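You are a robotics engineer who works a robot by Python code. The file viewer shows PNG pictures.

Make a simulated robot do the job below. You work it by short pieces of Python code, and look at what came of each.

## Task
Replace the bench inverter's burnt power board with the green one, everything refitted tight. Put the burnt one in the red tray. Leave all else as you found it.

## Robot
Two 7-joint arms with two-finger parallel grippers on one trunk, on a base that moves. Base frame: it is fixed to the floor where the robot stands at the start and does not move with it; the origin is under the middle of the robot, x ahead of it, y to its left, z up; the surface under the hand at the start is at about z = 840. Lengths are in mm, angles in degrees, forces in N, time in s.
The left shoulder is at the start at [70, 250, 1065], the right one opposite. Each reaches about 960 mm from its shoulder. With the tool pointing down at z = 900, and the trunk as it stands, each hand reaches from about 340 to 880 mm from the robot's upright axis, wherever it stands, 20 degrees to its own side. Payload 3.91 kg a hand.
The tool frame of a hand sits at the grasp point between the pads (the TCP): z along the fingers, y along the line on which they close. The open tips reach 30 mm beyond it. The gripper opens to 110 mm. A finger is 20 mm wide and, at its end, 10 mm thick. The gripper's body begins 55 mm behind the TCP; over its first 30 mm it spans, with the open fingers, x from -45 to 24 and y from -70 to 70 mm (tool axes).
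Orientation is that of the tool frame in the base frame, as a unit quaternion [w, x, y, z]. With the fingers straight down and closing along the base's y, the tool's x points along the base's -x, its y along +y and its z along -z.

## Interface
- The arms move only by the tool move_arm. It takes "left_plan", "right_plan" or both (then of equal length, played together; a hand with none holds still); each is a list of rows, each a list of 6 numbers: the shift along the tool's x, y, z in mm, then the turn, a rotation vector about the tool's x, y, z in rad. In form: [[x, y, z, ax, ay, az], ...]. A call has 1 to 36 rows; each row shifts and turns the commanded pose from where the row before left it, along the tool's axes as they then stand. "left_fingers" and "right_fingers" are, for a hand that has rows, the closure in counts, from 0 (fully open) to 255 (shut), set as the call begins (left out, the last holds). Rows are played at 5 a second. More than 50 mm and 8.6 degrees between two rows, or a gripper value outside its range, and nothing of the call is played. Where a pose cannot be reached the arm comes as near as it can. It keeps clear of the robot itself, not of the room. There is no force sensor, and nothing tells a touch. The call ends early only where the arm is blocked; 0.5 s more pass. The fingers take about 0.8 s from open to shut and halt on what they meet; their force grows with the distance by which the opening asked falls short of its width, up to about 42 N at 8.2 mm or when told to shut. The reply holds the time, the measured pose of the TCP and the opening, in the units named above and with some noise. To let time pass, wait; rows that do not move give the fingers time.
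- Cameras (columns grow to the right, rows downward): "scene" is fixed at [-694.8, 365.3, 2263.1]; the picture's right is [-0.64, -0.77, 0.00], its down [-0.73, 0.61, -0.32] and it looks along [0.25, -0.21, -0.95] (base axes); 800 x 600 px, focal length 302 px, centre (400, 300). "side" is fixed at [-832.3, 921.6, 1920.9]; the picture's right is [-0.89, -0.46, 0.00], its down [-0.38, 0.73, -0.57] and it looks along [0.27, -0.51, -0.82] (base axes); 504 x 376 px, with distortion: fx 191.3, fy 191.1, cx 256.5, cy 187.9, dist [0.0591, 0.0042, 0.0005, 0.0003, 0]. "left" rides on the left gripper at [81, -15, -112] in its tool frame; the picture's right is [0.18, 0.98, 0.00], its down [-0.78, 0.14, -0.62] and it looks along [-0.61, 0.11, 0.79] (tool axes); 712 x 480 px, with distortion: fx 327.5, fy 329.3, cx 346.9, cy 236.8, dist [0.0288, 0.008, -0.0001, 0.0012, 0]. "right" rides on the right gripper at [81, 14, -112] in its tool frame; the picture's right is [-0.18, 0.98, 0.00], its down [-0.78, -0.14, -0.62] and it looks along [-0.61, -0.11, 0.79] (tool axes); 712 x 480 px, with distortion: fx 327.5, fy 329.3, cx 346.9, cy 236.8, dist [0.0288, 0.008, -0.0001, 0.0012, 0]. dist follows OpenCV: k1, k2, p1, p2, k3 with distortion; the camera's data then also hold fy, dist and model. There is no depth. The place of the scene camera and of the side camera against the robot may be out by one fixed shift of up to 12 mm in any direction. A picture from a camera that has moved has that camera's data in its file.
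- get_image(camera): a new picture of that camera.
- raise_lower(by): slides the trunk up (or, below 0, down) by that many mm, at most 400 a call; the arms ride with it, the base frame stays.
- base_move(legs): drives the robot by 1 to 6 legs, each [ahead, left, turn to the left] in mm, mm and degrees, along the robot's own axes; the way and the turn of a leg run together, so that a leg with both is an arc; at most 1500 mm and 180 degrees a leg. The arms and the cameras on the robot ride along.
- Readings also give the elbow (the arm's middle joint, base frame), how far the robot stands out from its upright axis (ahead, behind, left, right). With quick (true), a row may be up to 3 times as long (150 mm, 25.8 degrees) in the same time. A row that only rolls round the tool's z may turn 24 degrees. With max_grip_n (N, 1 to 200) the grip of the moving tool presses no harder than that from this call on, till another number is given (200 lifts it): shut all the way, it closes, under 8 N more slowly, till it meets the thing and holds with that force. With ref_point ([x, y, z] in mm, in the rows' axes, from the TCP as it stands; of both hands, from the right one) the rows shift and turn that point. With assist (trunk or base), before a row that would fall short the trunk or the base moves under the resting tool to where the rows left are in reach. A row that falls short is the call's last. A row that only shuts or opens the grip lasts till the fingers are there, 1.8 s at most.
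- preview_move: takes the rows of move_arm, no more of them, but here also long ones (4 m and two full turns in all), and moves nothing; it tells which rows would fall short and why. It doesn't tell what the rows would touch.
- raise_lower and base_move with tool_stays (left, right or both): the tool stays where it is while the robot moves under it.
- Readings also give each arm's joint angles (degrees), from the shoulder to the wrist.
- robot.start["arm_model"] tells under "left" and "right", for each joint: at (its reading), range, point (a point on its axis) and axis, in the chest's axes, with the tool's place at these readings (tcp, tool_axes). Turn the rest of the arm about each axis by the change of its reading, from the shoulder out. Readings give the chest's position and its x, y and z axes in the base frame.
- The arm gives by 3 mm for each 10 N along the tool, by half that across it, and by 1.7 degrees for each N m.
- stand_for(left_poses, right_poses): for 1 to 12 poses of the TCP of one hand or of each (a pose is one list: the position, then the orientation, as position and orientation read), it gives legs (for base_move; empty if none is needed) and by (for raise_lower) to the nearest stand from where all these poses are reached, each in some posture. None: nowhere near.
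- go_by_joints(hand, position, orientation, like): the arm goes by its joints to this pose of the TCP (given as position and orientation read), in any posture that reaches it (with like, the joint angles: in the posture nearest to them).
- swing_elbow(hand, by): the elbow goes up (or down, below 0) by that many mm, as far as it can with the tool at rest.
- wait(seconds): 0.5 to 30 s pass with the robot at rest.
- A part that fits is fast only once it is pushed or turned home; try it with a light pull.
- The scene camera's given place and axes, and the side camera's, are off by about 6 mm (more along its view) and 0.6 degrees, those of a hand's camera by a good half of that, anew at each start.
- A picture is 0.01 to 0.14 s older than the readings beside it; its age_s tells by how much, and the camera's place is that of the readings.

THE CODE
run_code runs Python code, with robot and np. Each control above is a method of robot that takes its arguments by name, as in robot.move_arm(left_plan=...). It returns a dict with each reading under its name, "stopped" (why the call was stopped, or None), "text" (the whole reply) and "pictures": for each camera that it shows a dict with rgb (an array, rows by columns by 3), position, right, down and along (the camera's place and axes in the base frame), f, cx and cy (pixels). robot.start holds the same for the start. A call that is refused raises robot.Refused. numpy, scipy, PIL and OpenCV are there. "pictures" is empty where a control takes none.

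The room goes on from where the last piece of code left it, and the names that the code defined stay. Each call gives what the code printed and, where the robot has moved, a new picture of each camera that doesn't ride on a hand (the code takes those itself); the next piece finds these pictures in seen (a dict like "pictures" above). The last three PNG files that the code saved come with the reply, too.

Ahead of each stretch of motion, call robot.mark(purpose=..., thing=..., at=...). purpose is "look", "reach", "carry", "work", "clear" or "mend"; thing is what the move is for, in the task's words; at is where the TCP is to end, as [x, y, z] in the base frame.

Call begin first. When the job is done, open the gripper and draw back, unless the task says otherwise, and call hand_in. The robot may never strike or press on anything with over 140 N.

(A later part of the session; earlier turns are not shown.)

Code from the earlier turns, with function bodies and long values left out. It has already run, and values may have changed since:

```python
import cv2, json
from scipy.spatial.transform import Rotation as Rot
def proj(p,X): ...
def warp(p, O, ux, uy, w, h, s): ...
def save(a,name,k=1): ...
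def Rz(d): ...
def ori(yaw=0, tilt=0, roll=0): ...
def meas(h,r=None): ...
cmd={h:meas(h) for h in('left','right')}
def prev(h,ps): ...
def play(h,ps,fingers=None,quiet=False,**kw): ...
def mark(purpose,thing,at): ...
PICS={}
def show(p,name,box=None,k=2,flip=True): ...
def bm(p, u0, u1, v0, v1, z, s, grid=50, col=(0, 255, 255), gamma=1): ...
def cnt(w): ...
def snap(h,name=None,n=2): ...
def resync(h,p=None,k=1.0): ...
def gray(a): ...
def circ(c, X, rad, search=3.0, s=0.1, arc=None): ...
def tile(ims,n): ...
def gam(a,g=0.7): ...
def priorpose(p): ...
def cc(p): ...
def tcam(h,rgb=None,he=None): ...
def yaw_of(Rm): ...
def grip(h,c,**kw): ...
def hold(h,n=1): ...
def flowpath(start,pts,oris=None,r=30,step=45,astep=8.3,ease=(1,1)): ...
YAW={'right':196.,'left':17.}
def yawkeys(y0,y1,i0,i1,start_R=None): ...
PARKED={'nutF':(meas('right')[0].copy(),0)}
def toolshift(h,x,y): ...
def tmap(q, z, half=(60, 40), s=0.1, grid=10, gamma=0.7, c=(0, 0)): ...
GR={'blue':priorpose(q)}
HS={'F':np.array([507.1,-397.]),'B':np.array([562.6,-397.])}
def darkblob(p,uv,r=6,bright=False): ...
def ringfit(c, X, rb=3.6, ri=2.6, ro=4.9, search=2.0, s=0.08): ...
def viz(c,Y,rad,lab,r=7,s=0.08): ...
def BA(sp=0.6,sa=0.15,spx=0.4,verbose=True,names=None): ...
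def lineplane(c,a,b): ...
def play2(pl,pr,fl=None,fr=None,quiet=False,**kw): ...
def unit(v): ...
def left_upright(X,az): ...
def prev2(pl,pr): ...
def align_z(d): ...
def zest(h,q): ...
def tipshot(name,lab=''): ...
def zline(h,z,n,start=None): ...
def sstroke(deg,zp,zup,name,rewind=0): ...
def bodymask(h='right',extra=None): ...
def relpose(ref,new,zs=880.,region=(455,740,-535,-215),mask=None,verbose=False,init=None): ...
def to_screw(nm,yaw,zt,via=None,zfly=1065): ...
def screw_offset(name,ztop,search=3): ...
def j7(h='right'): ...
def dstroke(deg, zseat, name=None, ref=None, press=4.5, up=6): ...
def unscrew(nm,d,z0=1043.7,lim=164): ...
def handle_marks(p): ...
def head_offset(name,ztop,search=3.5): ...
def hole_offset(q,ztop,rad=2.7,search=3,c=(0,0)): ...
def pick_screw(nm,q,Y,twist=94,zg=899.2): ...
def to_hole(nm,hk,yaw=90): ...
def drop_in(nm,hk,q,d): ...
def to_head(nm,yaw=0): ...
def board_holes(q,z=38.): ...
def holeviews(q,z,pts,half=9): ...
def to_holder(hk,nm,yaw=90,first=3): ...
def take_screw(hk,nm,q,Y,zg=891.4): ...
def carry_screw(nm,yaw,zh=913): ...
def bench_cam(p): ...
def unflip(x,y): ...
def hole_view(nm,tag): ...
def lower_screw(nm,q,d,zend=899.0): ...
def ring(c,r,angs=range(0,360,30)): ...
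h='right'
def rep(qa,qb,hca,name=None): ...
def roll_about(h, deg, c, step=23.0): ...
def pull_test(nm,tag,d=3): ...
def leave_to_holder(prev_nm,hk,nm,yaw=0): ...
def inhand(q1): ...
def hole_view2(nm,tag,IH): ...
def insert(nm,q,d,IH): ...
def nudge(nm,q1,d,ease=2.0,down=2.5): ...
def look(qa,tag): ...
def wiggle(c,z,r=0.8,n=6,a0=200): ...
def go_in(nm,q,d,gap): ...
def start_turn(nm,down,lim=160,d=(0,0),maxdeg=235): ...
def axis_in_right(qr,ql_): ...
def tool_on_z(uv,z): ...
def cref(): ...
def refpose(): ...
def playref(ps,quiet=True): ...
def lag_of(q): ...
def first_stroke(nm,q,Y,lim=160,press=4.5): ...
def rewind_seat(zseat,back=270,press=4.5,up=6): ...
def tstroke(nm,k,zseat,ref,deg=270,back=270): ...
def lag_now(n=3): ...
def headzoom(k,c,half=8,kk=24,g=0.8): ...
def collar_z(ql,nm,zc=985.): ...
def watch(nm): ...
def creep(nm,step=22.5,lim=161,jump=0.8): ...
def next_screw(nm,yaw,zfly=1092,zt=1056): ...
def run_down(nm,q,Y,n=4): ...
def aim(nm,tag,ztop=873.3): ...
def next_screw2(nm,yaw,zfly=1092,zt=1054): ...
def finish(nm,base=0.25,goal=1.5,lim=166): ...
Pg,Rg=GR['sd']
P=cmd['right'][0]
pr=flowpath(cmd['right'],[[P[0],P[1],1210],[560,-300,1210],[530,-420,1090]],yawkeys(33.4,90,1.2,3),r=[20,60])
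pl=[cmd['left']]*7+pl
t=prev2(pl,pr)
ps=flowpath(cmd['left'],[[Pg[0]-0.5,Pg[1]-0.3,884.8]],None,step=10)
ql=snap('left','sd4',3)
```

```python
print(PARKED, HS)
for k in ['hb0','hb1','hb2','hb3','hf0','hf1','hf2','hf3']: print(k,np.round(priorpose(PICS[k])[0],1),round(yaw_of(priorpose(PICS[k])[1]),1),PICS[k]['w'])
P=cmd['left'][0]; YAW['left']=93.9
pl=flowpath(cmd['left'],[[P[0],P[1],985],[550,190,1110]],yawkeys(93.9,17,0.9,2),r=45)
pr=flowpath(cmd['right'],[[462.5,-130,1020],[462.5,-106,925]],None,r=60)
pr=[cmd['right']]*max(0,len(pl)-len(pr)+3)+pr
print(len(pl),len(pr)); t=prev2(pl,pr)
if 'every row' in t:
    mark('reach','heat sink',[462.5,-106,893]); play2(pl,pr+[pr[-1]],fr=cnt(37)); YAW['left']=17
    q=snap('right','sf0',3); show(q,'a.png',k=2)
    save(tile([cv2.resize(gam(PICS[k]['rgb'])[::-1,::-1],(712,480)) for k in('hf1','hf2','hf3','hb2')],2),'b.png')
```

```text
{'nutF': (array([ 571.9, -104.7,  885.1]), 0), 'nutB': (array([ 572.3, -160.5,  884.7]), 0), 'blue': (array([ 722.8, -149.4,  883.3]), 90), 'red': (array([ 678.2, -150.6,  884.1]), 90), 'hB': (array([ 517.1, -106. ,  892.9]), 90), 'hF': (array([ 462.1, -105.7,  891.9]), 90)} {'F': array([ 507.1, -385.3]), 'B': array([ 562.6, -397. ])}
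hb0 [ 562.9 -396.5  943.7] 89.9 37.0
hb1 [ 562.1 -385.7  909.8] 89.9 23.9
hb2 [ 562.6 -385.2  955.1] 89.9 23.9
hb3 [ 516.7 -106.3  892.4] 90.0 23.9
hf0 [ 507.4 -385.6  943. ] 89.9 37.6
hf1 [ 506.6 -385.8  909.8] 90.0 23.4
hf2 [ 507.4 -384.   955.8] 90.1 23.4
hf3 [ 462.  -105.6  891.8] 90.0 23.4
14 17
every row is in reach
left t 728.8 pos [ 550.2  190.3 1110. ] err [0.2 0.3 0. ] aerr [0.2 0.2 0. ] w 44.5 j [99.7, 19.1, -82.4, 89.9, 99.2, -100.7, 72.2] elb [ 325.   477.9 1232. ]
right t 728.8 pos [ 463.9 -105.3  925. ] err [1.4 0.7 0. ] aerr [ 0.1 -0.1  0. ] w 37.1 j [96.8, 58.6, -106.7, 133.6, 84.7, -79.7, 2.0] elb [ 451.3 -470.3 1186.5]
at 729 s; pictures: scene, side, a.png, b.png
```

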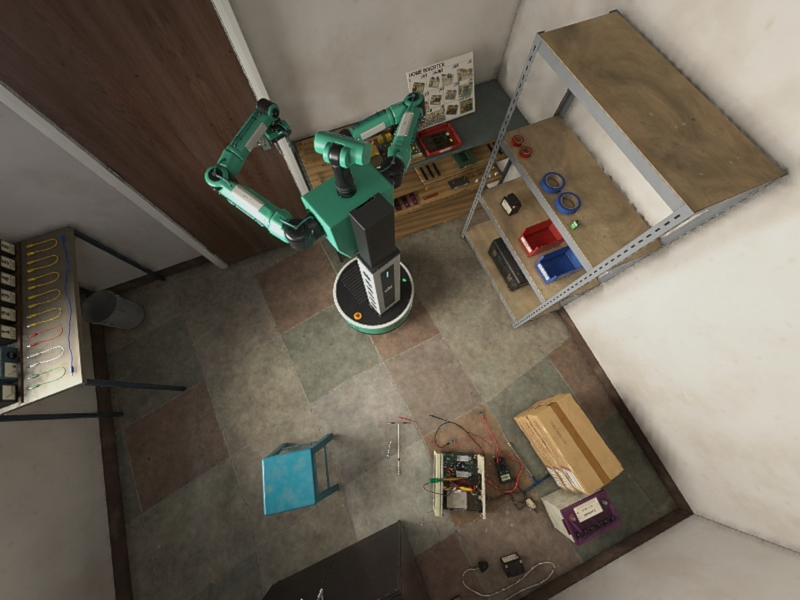

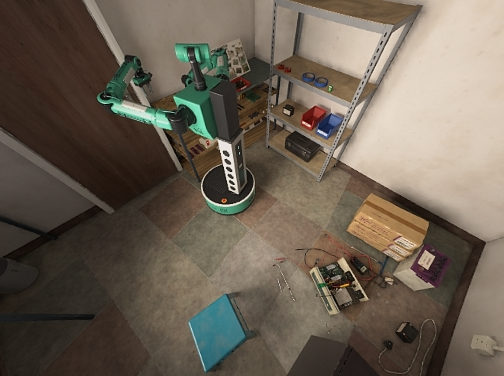

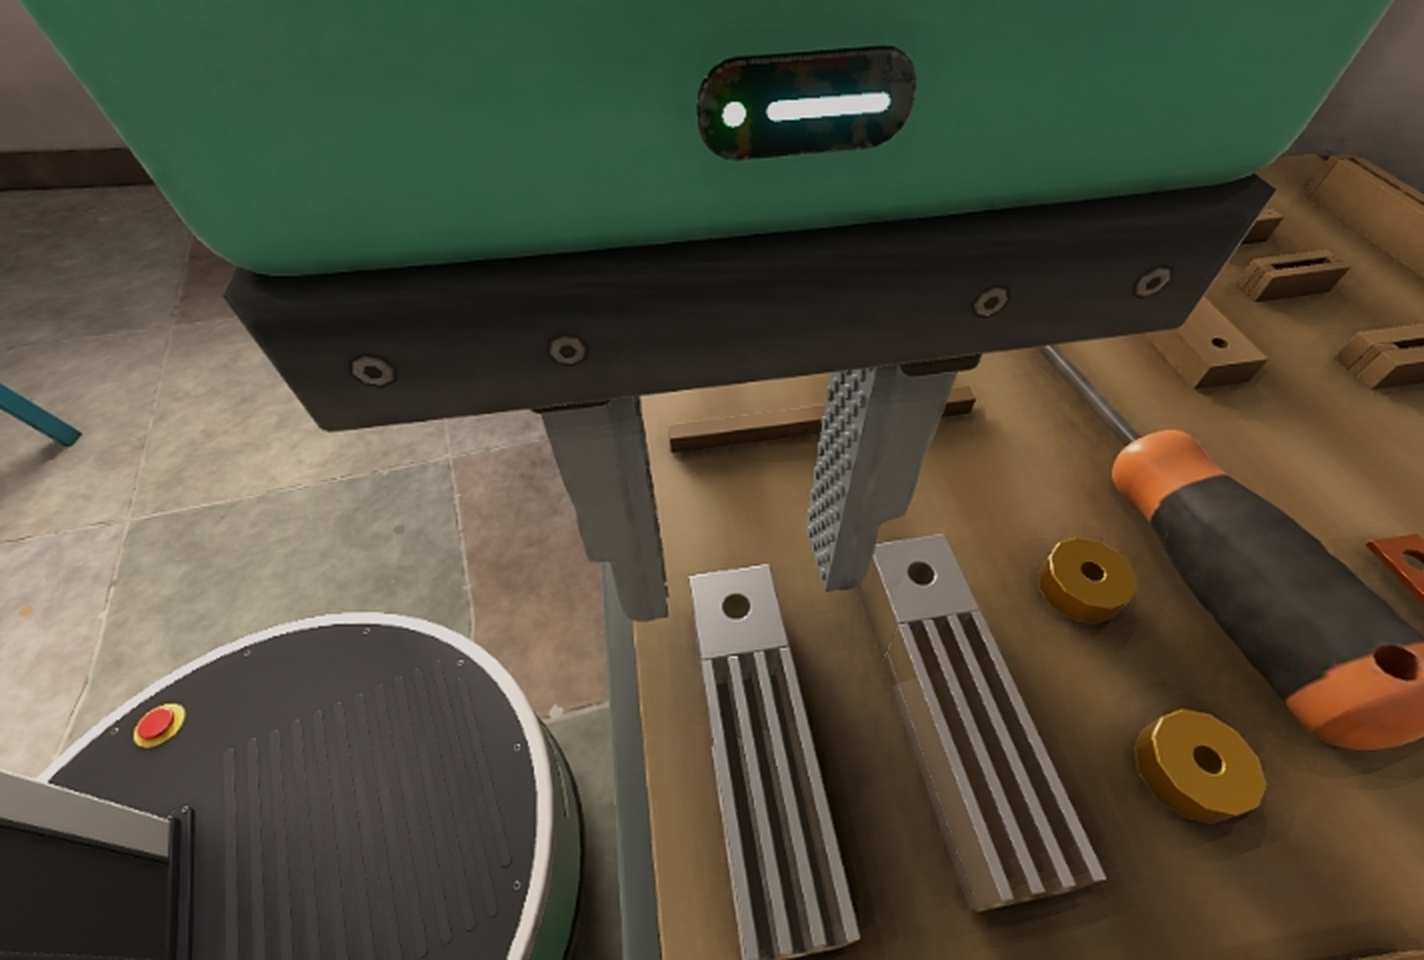

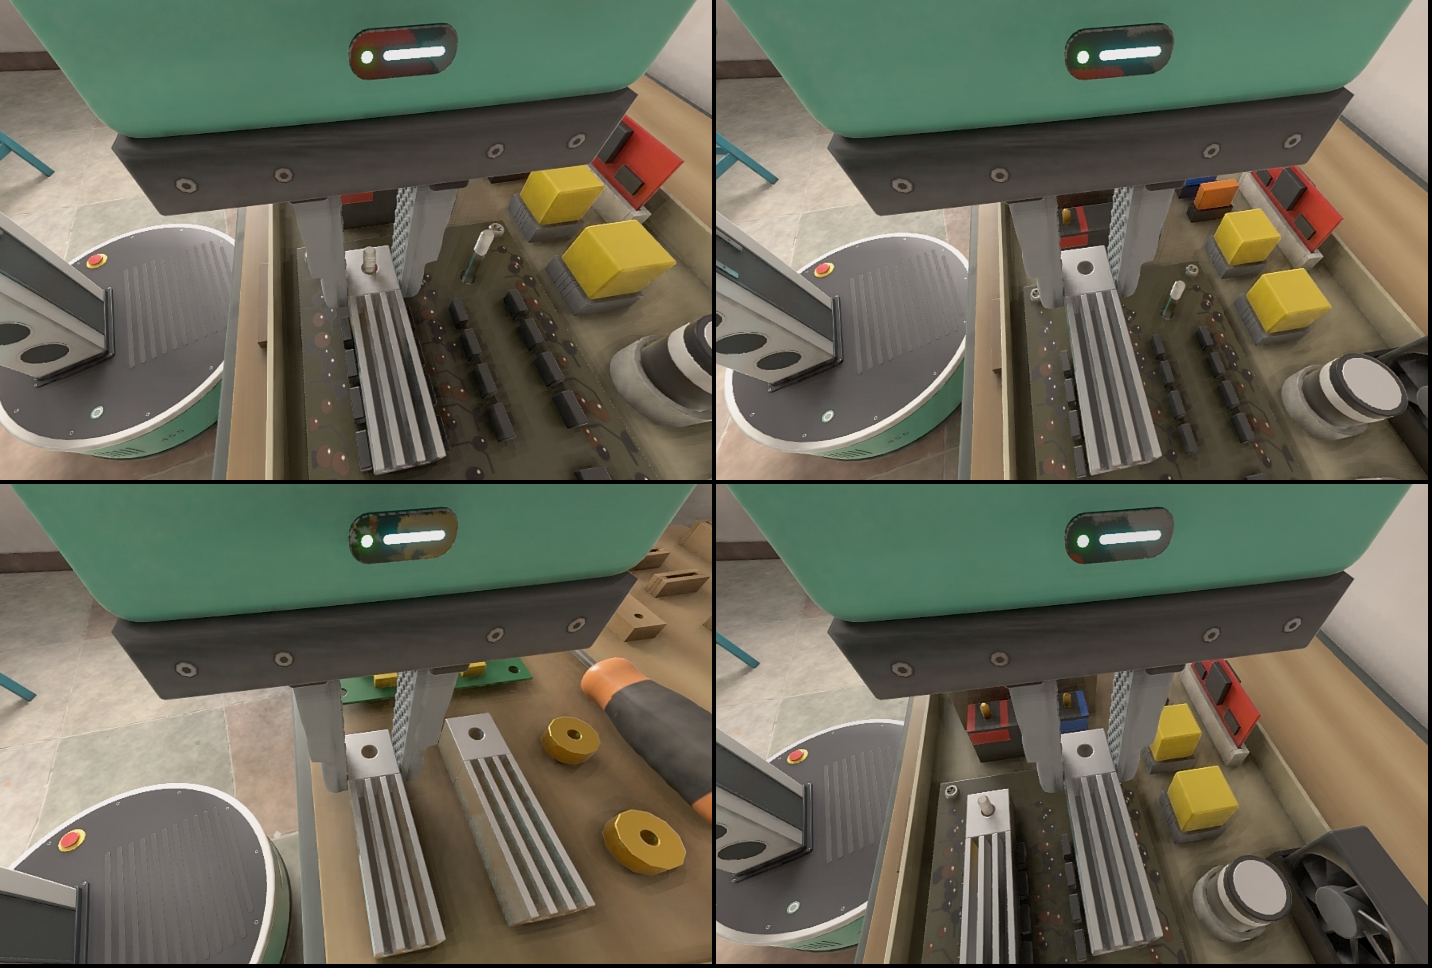

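```python
def sink_pose(q,z,c=(-2.5,0.3)):
    tc_=tcam('right',q['rgb']); Y,rr=circ(tc_,np.array([c[0],c[1],z]),3.65,3,0.05)
    # heading from the fins' long edges
    a=gray(warp(tc_,[Y[0]+15,Y[1]+16,z],[0,-1,0],[1,0,0],320,550,0.1)); gx=np.abs(cv2.Sobel(cv2.GaussianBlur(a,(0,0),2),cv2.CV_32F,1,0))
    best=[]
    for ang in np.arange(-4,4.01,0.1):
        M=np.float32([[1,np.tan(np.radians(ang)),0],[0,1,0]]); best.append((cv2.warpAffine(gx,M,(320,550)).mean(0)[30:290].var(),ang))
    ang=max(best)[1]; print('hole',np.round(Y,2),'r',round(rr,2),'heading',round(ang,2)); return Y,ang
P_,R_=priorpose(q); Y,ang=sink_pose(q,P_[2]-877)
ztop=891.8-877
for k in('hf1','hf2','hf3','hb2','hb3'): sink_pose(PICS[k],ztop if k[1]=='f' else 892.4-877)
save(np.hstack([tmap(q,P_[2]-877,(50,25),0.1,grid=10,c=(30,0)),tmap(PICS['hf3'],ztop,(50,25),0.1,grid=10,c=(30,0)),tmap(PICS['hf1'],ztop,(50,25),0.1,grid=10,c=(30,0))]),'a.png')
```

```text
hole [ 0.6  1.1 48.1] r 3.57 heading 0.0
hole [-0.1  0.6 14.8] r 3.83 heading 0.0
hole [ 0.   0.6 14.8] r 3.66 heading 0.0
hole [-0.   0.5 14.8] r 3.65 heading 0.0
hole [-1.   0.6 15.4] r 3.65 heading -0.7
hole [-1.1  0.7 15.4] r 3.62 heading -0.7
at 729 s; pictures: a.png
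```

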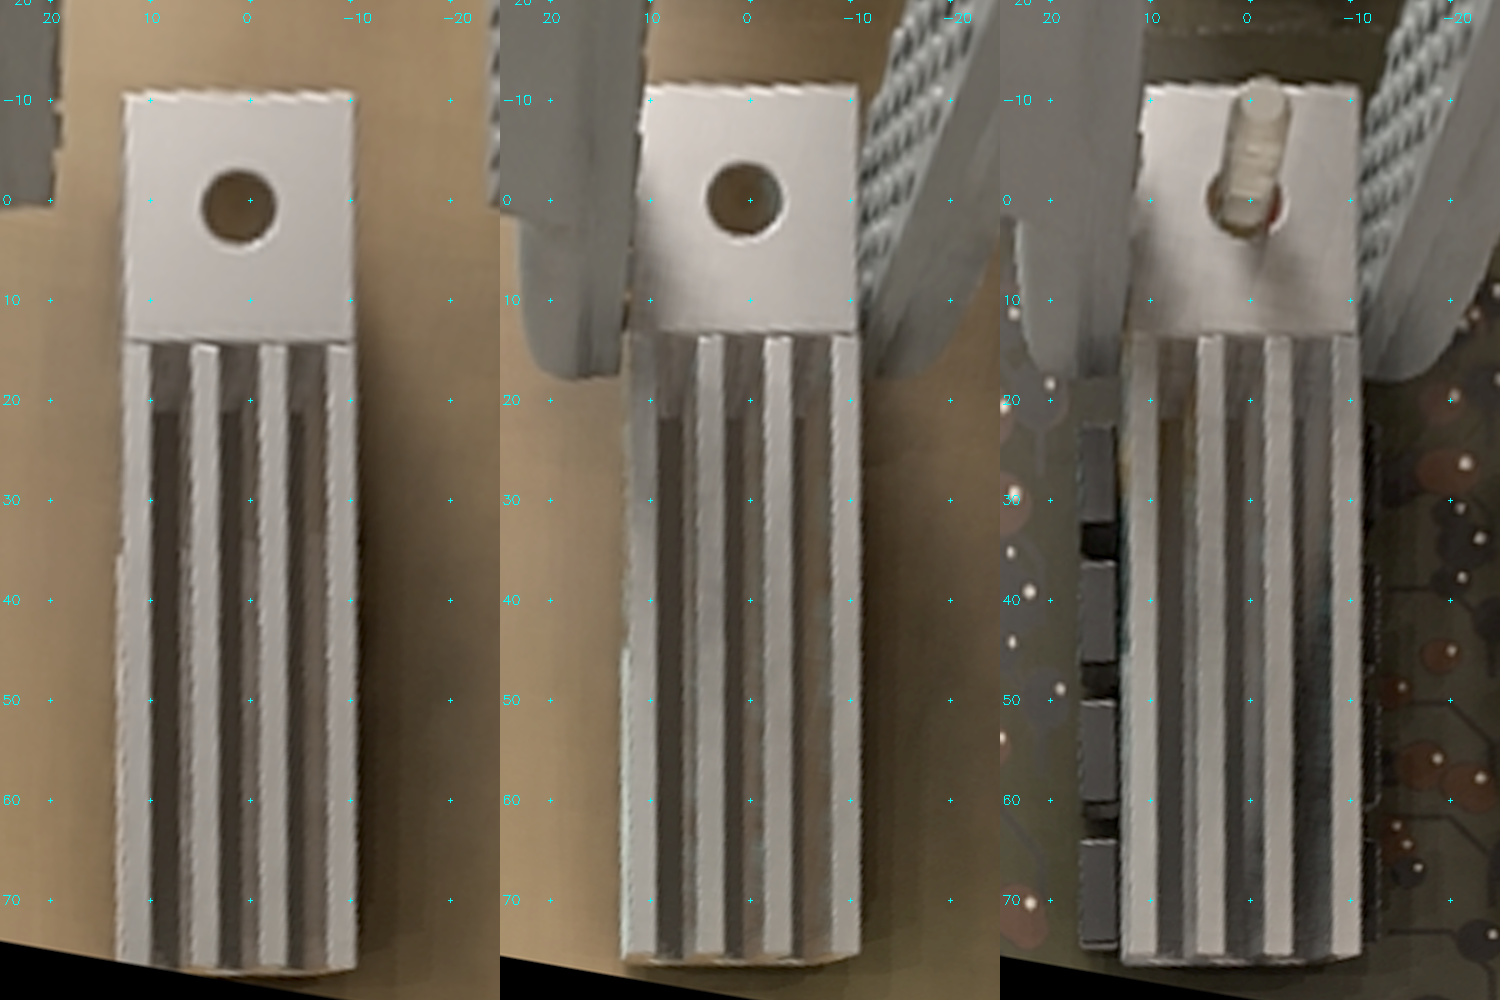

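```python
def scan_z(keys,xy,zs,rad,search=4,arc=None):
    out=[]
    for z in zs:
        cs=[circ(cc(PICS[k]),np.array([*xy,z]),rad,search,0.08)[0][:2] for k in keys]; out.append((z,np.round(np.mean(cs,0),1),round(float(np.std(cs,0).sum()),2),np.round(cs,1).tolist()))
    for o in out: print(o)
scan_z(['hf3','sf0','sd3','sd4'],(517,-104),(871,874,877,880),3.65)
print()
scan_z(['sf0','sd3'],(462.3,-104),(871,874,877,880),3.65)
```

```text
(871, array([ 517. , -100.9]), 1.75, [[518.1, -101.3], [518.2, -101.5], [516.7, -100.4], [515.1, -100.3]])
(874, array([ 517.7, -102.4]), 1.92, [[516.4, -103.3], [516.9, -103.1], [519.3, -101.6], [518.2, -101.6]])
(877, array([ 518.4, -103.9]), 4.28, [[514.8, -105.2], [515.5, -104.6], [521.9, -102.7], [521.2, -103.0]])
(880, array([ 515.6, -106.4]), 3.58, [[513.2, -107.2], [514.2, -106.2], [517.2, -103.9], [517.7, -108.4]])

(871, array([ 462.6, -102.2]), 1.17, [[463.3, -102.8], [462.0, -101.7]])
(874, array([ 464.4, -103.5]), 2.18, [[462.9, -104.3], [465.8, -102.8]])
(877, array([ 458.5, -106.4]), 4.72, [[462.7, -105.8], [454.4, -106.9]])
(880, array([ 461.1, -108.7]), 2.66, [[462.4, -107.4], [459.8, -110.1]])
at 729 s; pictures: none, as the robot has not moved
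```

```python
for k in ['scr_ok','iFL0','iBL0','tBL_hov','gb6']: print(k,np.round(cc(PICS[k])['position'],0))
save(np.vstack([bm(cc(PICS[k]),480,590,-480,-360,z,0.15,grid=10,gamma=0.5)[:, :] for k,z in(('scr_ok',879),)]),'a.png',1.6)
save(np.hstack([bm(cc(PICS[k]),480,590,-480,-360,879,0.15,grid=10,gamma=0.5) for k in('iFL0','iBL0')]),'b.png')
save(np.hstack([bm(cc(PICS[k]),480,590,-480,-360,879,0.15,grid=10,gamma=0.5) for k in('hf1','hb1')]),'c.png')
```

```text
scr_ok [ 512. -503. 1202.]
iFL0 [ 463. -437. 1028.]
iBL0 [ 573. -437. 1025.]
tBL_hov [ 624. -433. 1168.]
gb6 [ 452. -471. 1016.]
at 729 s; pictures: a.png, b.png, c.png
```

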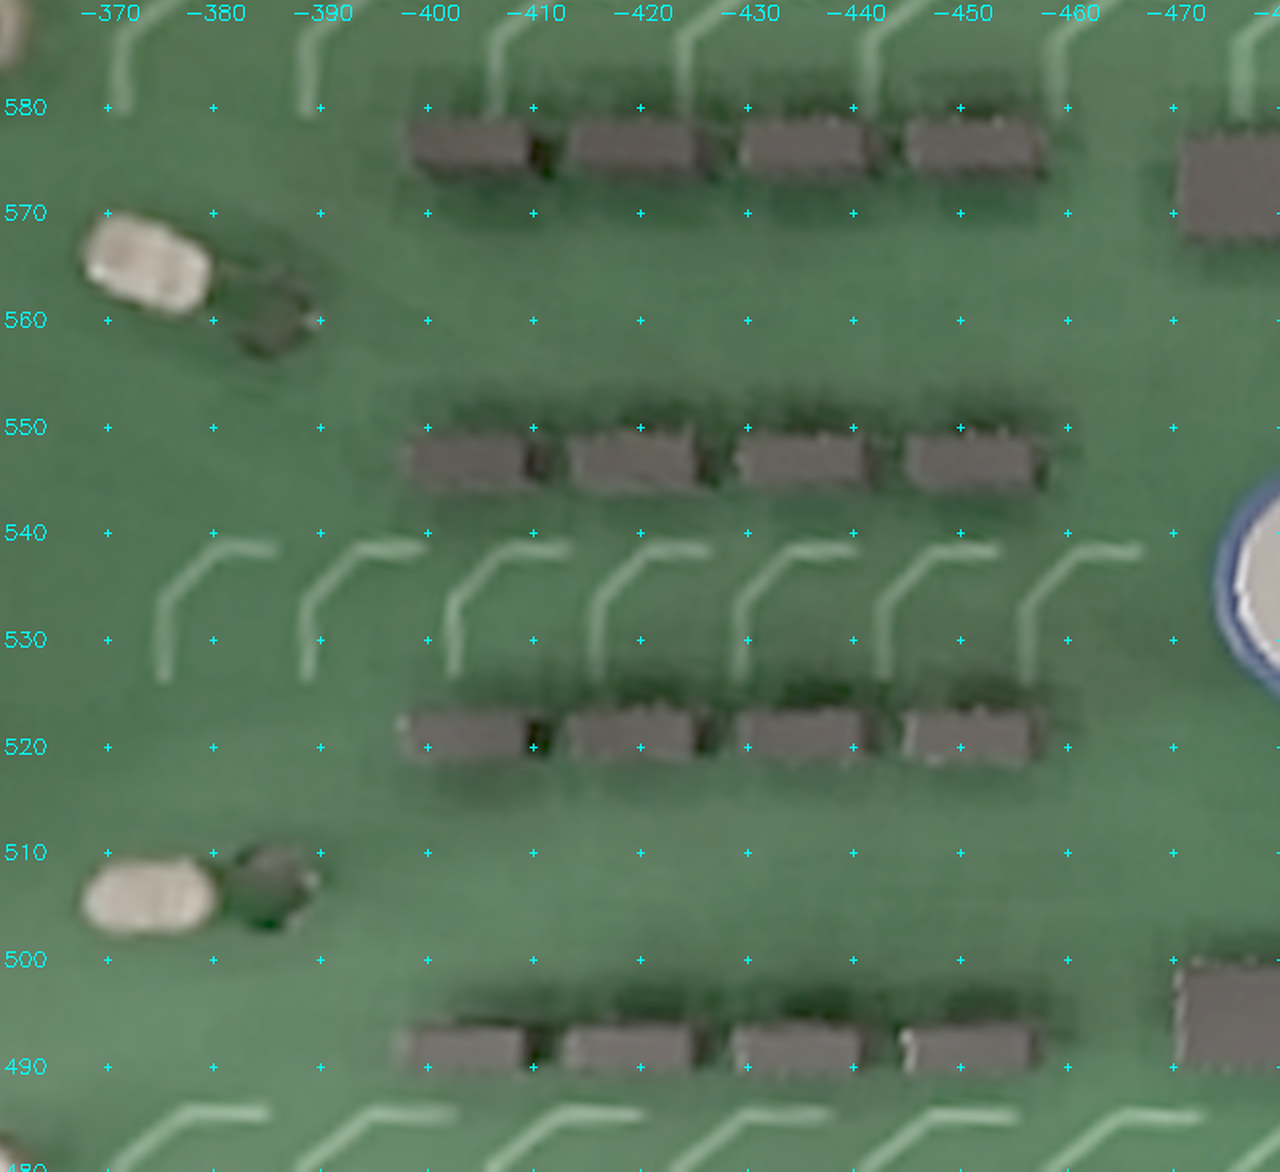

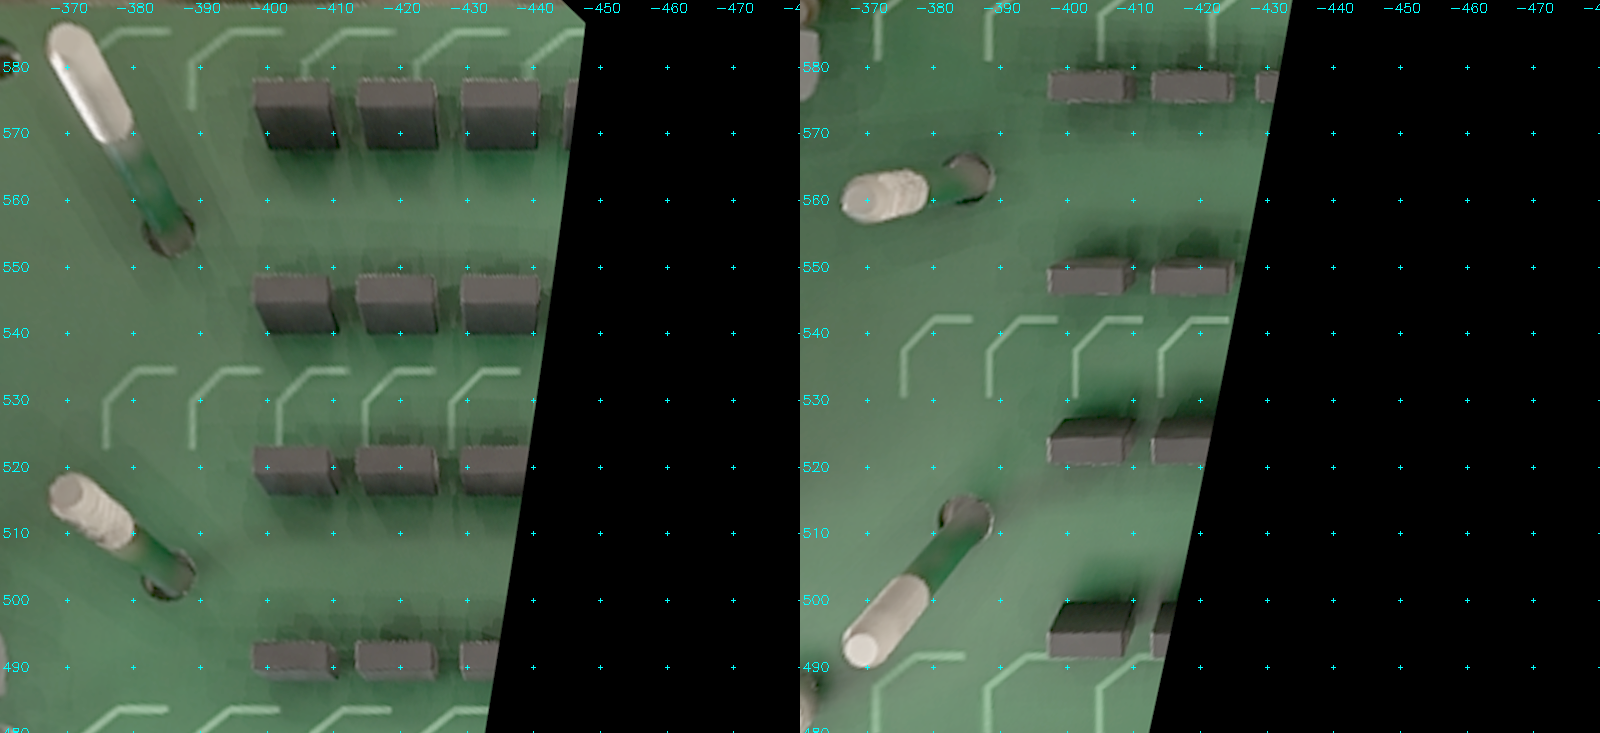

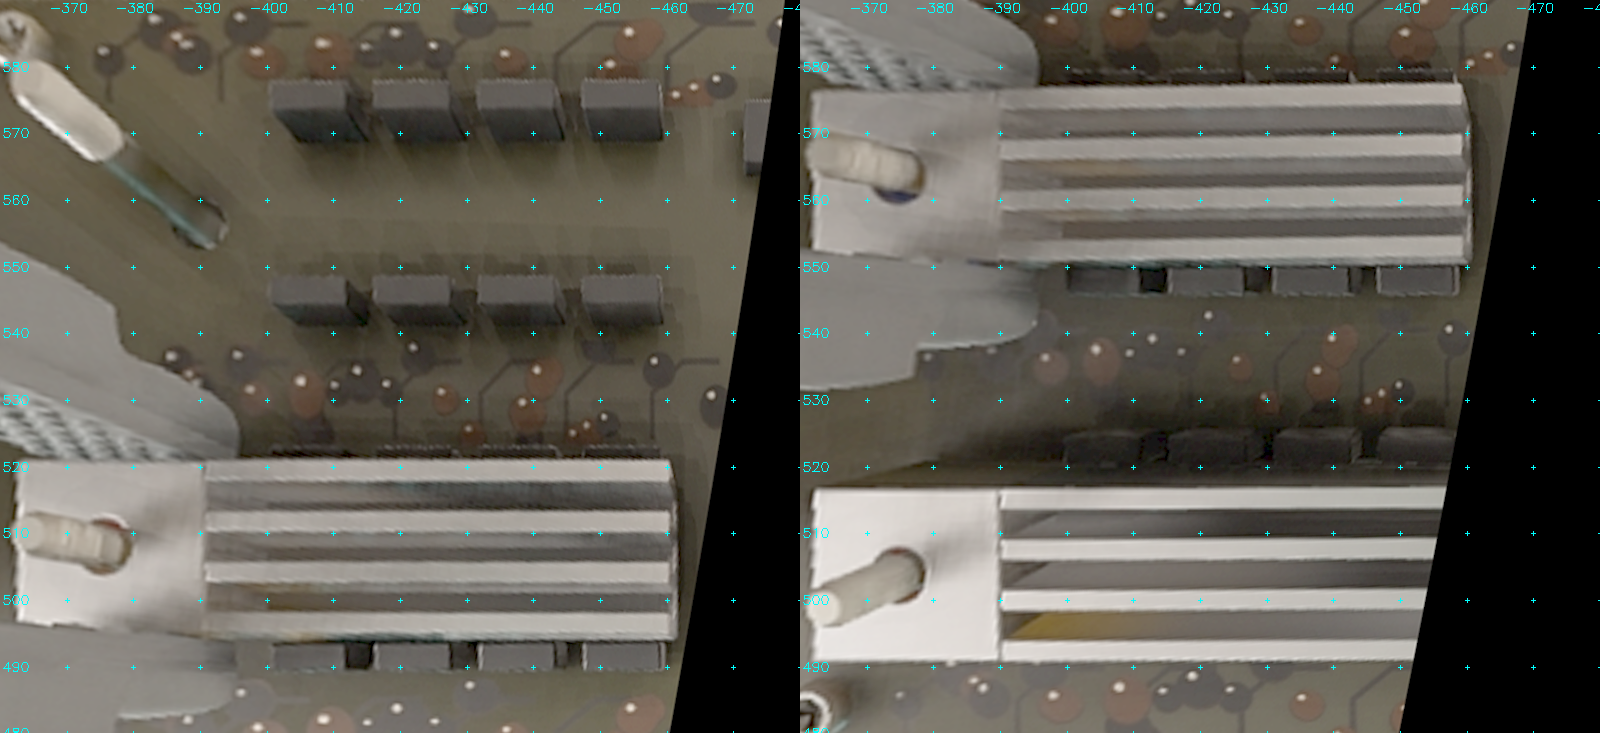

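```python
SINKTOP=872.3
def take_sink(q,xh=-3.0,zg=892.0):
    P_,R_=priorpose(q); Y,ang=sink_pose(q,P_[2]-SINKTOP,c=(-2,0.3)); resync(h,q,0.8)
    P=toolshift(h,Y[0]-xh,Y[1]); Rm=cmd[h][1]@Rz(-ang if abs(ang)>0.25 else 0)
    ps=flowpath(cmd[h],[[P[0],P[1],zg]],[(1,Rm)],step=14); play(h,ps+[ps[-1]],quiet=True)
    grip(h,255); q1=snap(h,None,3); z=priorpose(q1)[0][2]-SINKTOP; Y,ang=sink_pose(q1,z); return q1,Y,ang
q1,IHs,angs=take_sink(q); PICS['sf1']=q1
STUD={'F':np.array([506.8,-382.3]),'B':np.array([562.4,-382.2])}
def carry_sink(k,IHs,zh=952):
    mark('carry','heat sink',[*STUD[k],910]); P=cmd[h][0]; Rm=ori(90); t=STUD[k]-(Rm@np.array([IHs[0],IHs[1],0]))[:2]
    ps=flowpath(cmd[h],[[P[0],P[1],990],[t[0],t[1],990],[t[0],t[1],zh]],[(1,cmd[h][1]),(2,Rm)],r=[25,18],step=40); play(h,ps+[ps[-1]]*2); YAW[h]=90
carry_sink('F',IHs); q=snap(h,'sf2',5); show(q,'a.png',k=2); print(sink_pose(q,IHs[2]))
```

```text
hole [-1.8  0.7 52.8] r 3.68 heading 0.0
right t 730.4 pos [ 462.  -107.8  892.1] err [-0.8 -1.2  0.1] aerr [0.1 0.1 0. ] w 23.4 j [92.9, 58.3, -108.5, 132.9, 79.8, -77.2, 2.5] elb [ 454.5 -467.6 1169.4]
hole [-4.  -0.1 20.2] r 3.77 heading -0.7
right t 733.5 pos [ 504.1 -387.   951. ] err [-2.7 -0.8 -1. ] aerr [-0.1 -0.2  0.2] w 23.4 j [101.7, 100.3, -103.3, 124.0, 86.9, -89.5, -49.2] elb [ 204.4 -615.1 1148.1]
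hole [-4.  -0.  20.2] r 3.8 heading -0.7
(array([-4. , -0. , 20.2]), np.float64(-0.6999999999999971))
at 734 s; pictures: scene, side, a.png
```

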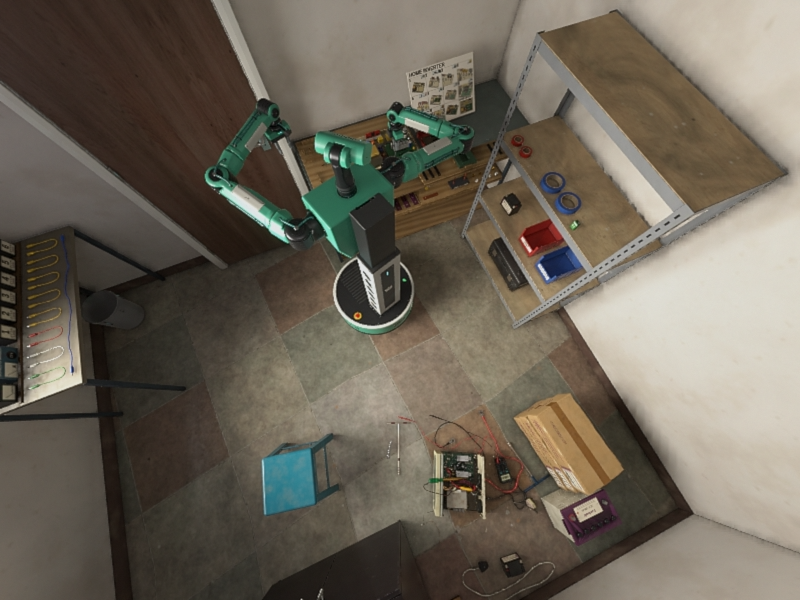

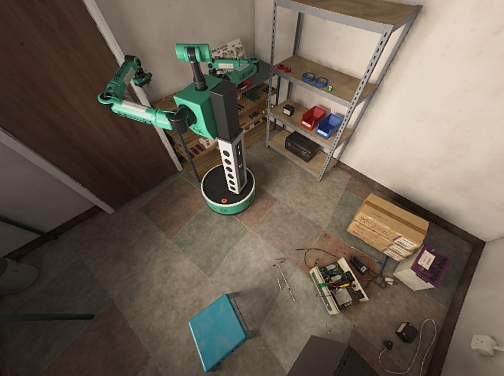

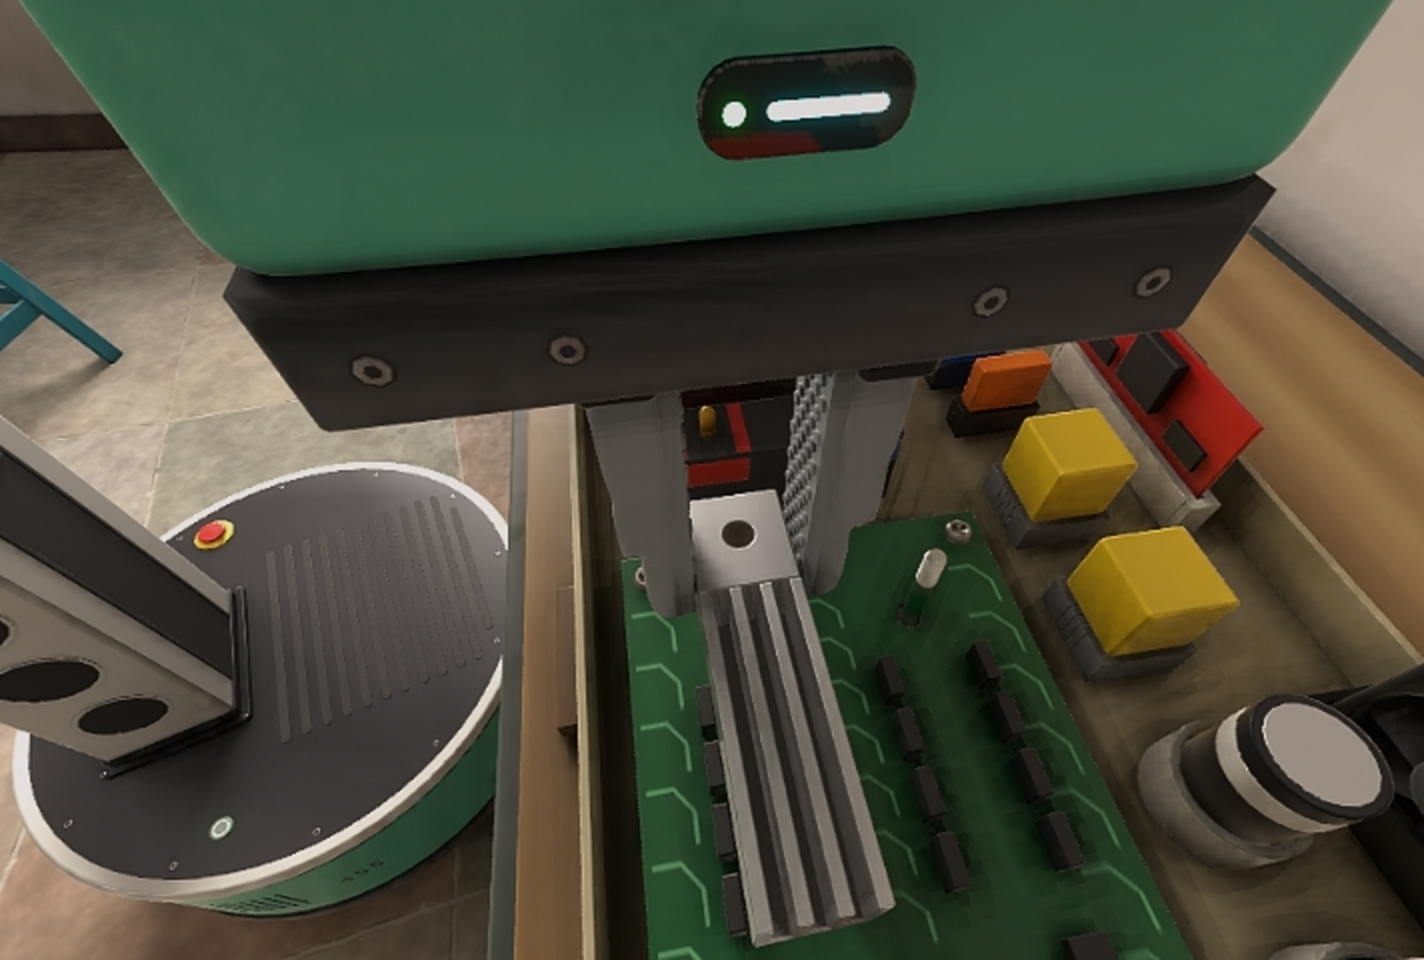

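```python
def edge_line(q,z,x0,x1,y,half=1.5,sign=1,n=14):
    # fit y(x) of an edge on tool plane z; sign=+1: brighter toward +y
    tc_=tcam('right',q['rgb']); s=0.05; w=int(2*half/s); H=int((x1-x0)/s)
    a=cv2.GaussianBlur(gray(warp(tc_,[x0,y+half,z],[0,-1,0],[1,0,0],w,H,s)),(0,0),2); g=-np.gradient(a,axis=1)*sign
    xs=[];ys=[]
    for i in range(n):
        r=slice(int(i*H/n),int((i+1)*H/n)); p=g[r].mean(0); j=np.argmax(p[3:-3])+3; p2=np.clip(p-0.5*p[j],0,None); p2[:max(0,j-14)]=0; p2[j+15:]=0
        xs.append(x0+(i+0.5)*(x1-x0)/n); ys.append(y+half-s*(p2*np.arange(w)).sum()/p2.sum())
    xs=np.array(xs);ys=np.array(ys); k=np.polyfit(xs,ys,1)
    for _ in range(2):
        r=np.abs(ys-np.polyval(k,xs)); ok=r<max(0.15,np.percentile(r,75)); k=np.polyfit(xs[ok],ys[ok],1)
    return k
def sink_heading(q,z):
    ks=[edge_line(q,z,13,72,y,1.3,sg) for y,sg in((5.1,-1),(2.4,1),(-1.9,-1),(-4.6,1),(-8.9,-1),(-11.7,1))]
    k=np.median(ks,0); print('fins slope deg',np.round(np.degrees([k_[0] for k_ in ks]),2),'y at 0',np.round([k_[1] for k_ in ks],2)); return np.degrees(k[0])
for k in('hf1','hf2','sf1','sf2','hb1'): print(k,end=' '); sink_heading(PICS[k],19.8)
m=bodymask('right').copy(); 
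def nosink(m):
    m=m.copy(); pts=proj(tcam('right'),[[-20,16,20],[-20,-16,20],[82,-16,20],[82,16,20]]); cv2.fillPoly(m,[pts.astype(np.int32)],0); return m
MS=nosink(m)
P2,R2=relpose(PICS['hf2'],q,zs=880,region=(600,740,-535,-215),mask=MS,verbose=True); Pr,Rr=priorpose(PICS['hf2']); print('rel to hf2',np.round(Rr.T@(P2-Pr),2),np.round(np.degrees(Rot.from_matrix(Rr.T@R2).as_rotvec()),2), priorpose(q)[0],P2)
P_,R_=priorpose(q)
ims=[]
for k in('hf1','hf2','sf2'):
    Pk,Rk=priorpose(PICS[k]); z=Pk[2]-906; ims.append(np.vstack([tmap(PICS[k],z,(8,8),0.04,grid=2,c=c) for c in((-3,0),(-3,-56))]))
save(np.hstack(ims),'a.png')
save(tmap(q,P_[2]-878,(45,50),0.08,grid=5,c=(40,-28),gamma=0.5),'b.png')
```

```text
hf1 fins slope deg [-0.  -0.   0.1 -0.1  0.  -0. ] y at 0 [  4.8   2.1  -2.2  -4.9  -9.2 -12.1]
hf2 fins slope deg [ 0.  -0.   0.  -0.1 -0.  -0.1] y at 0 [  4.8   2.1  -2.2  -4.9  -9.2 -12. ]
sf1 fins slope deg [-0.5 -0.6 -0.6 -0.7 -0.7 -0.7] y at 0 [  4.7   2.1  -2.2  -4.9  -9.2 -11.9]
sf2 fins slope deg [-0.6 -0.6 -0.7 -0.7 -0.7 -0.7] y at 0 [  4.8   2.1  -2.2  -4.9  -9.2 -11.9]
hb1 fins slope deg [-0.6 -0.6 -0.6 -0.6 -0.6 -0.6] y at 0 [  4.8   2.   -2.2  -4.9  -9.2 -12.1]
116 pts, median res 0.48
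rel to hf2 [3.  1.4 1.6] [-0.1 -0.2 -0.1] [ 504.3 -386.9  952.2] [ 506.  -387.   954.2]
at 734 s; pictures: a.png, b.png
```

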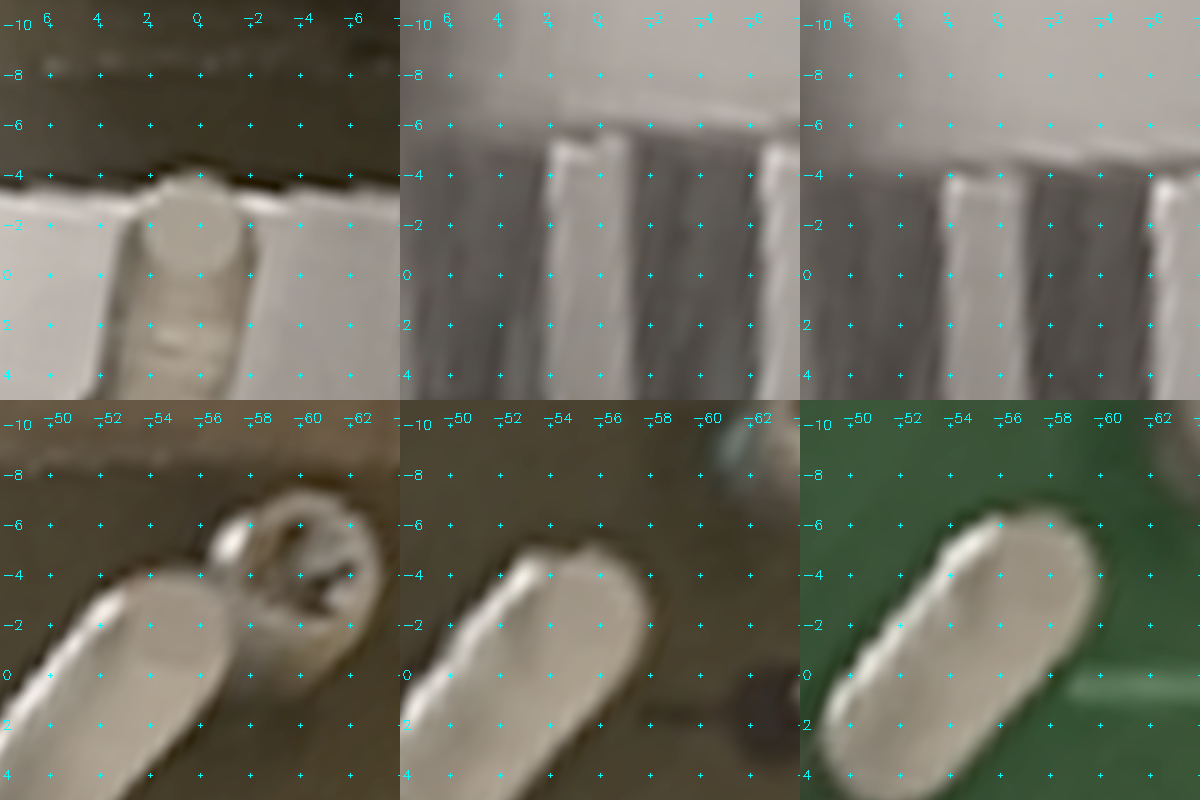

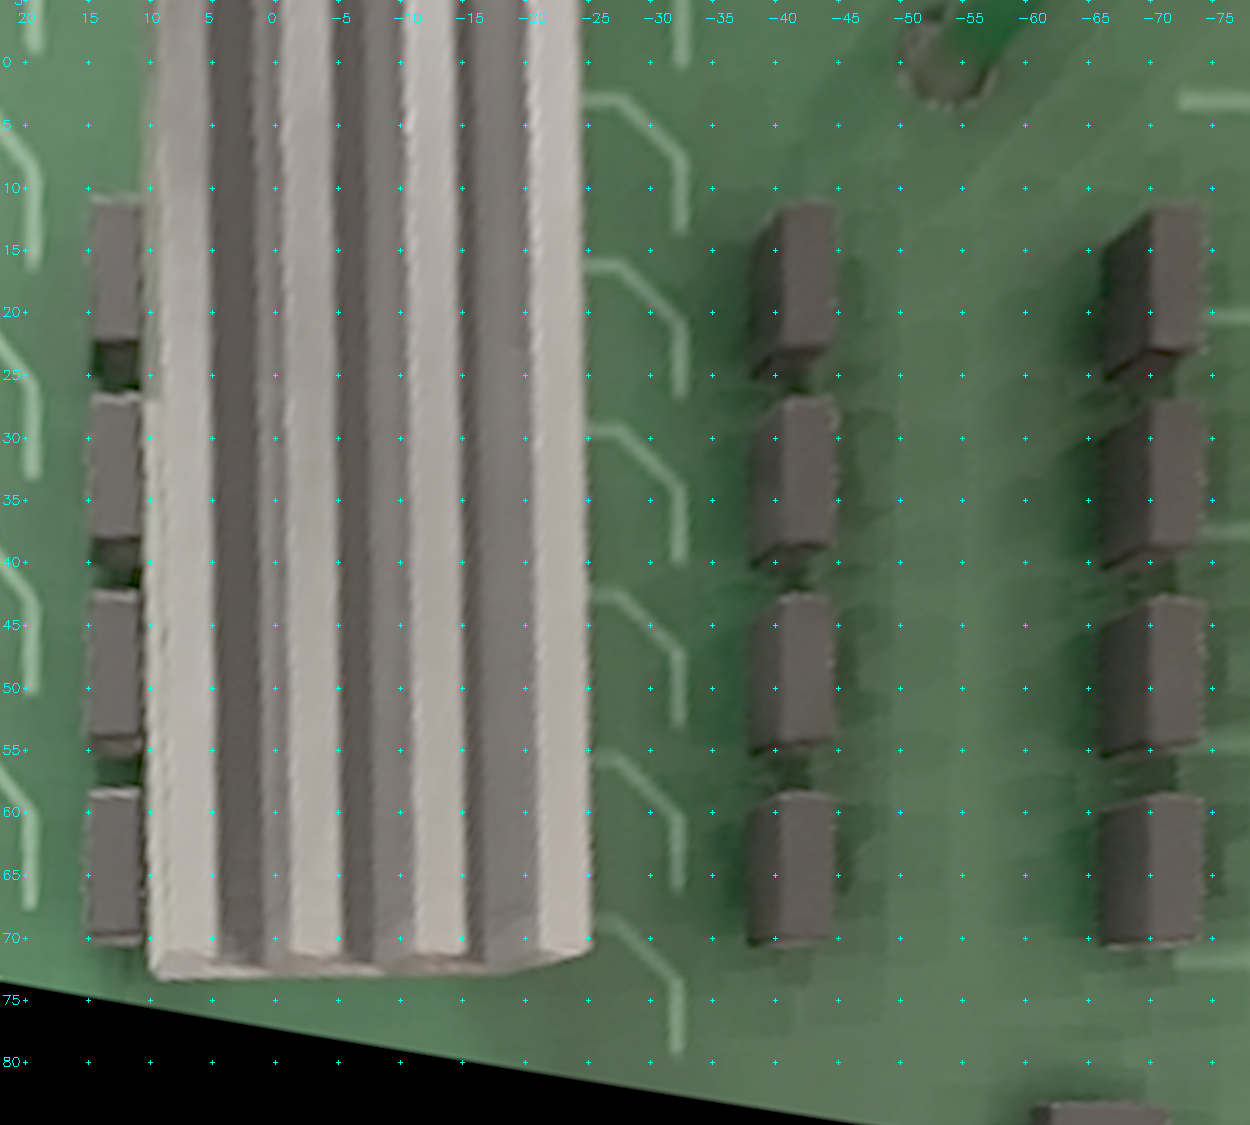

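```python
def onto_stud(q,d,dyaw,z1=939,z2=921.5):
    resync(h,q,0.8); P=toolshift(h,d[0],d[1]); Rm=cmd[h][1]@Rz(dyaw); z0=cmd[h][0][2]
    play(h,[(np.array([P[0],P[1],z]),Rm) for z in(z0-1,948,945,942,z1)])
    if meas(h)[0][2]-z1>3.0: return False
    ps=zline(h,z2,2); play(h,ps+[ps[-1]]); return True
ok=onto_stud(q,(-1.0,-2.0),0.87); print(ok)
q=snap(h,'sf3',5); P_,R_=priorpose(q)
save(np.hstack([tmap(q,P_[2]-876,(45,45),0.09,grid=5,c=(38,-25),gamma=0.5),tmap(q,19.8,(45,18),0.09,grid=5,c=(30,0),gamma=0.5)]),'a.png'); sink_heading(q,19.8)
```

```text
right t 735.0 pos [ 507.4 -387.2  940.4] err [ 0.6 -1.4  1.4] aerr [ 0.1  0.3 -0. ] w 23.4 j [100.4, 99.7, -104.4, 123.5, 86.0, -87.4, -48.1] elb [ 212.4 -611.1 1151.9]
right t 735.8 pos [ 508.3 -384.8  921.5] err [1.6 0.9 0. ] aerr [ 0.2  0.2 -0. ] w 23.4 j [98.6, 99.4, -105.9, 123.0, 84.7, -84.4, -48.1] elb [ 213.4 -614.2 1151.5]
True
fins slope deg [-0.6 -0.6 -0.7 -0.6 -0.7 -0.7] y at 0 [  4.8   2.   -2.1  -4.9  -9.1 -12. ]
at 736 s; pictures: scene, side, a.png
```

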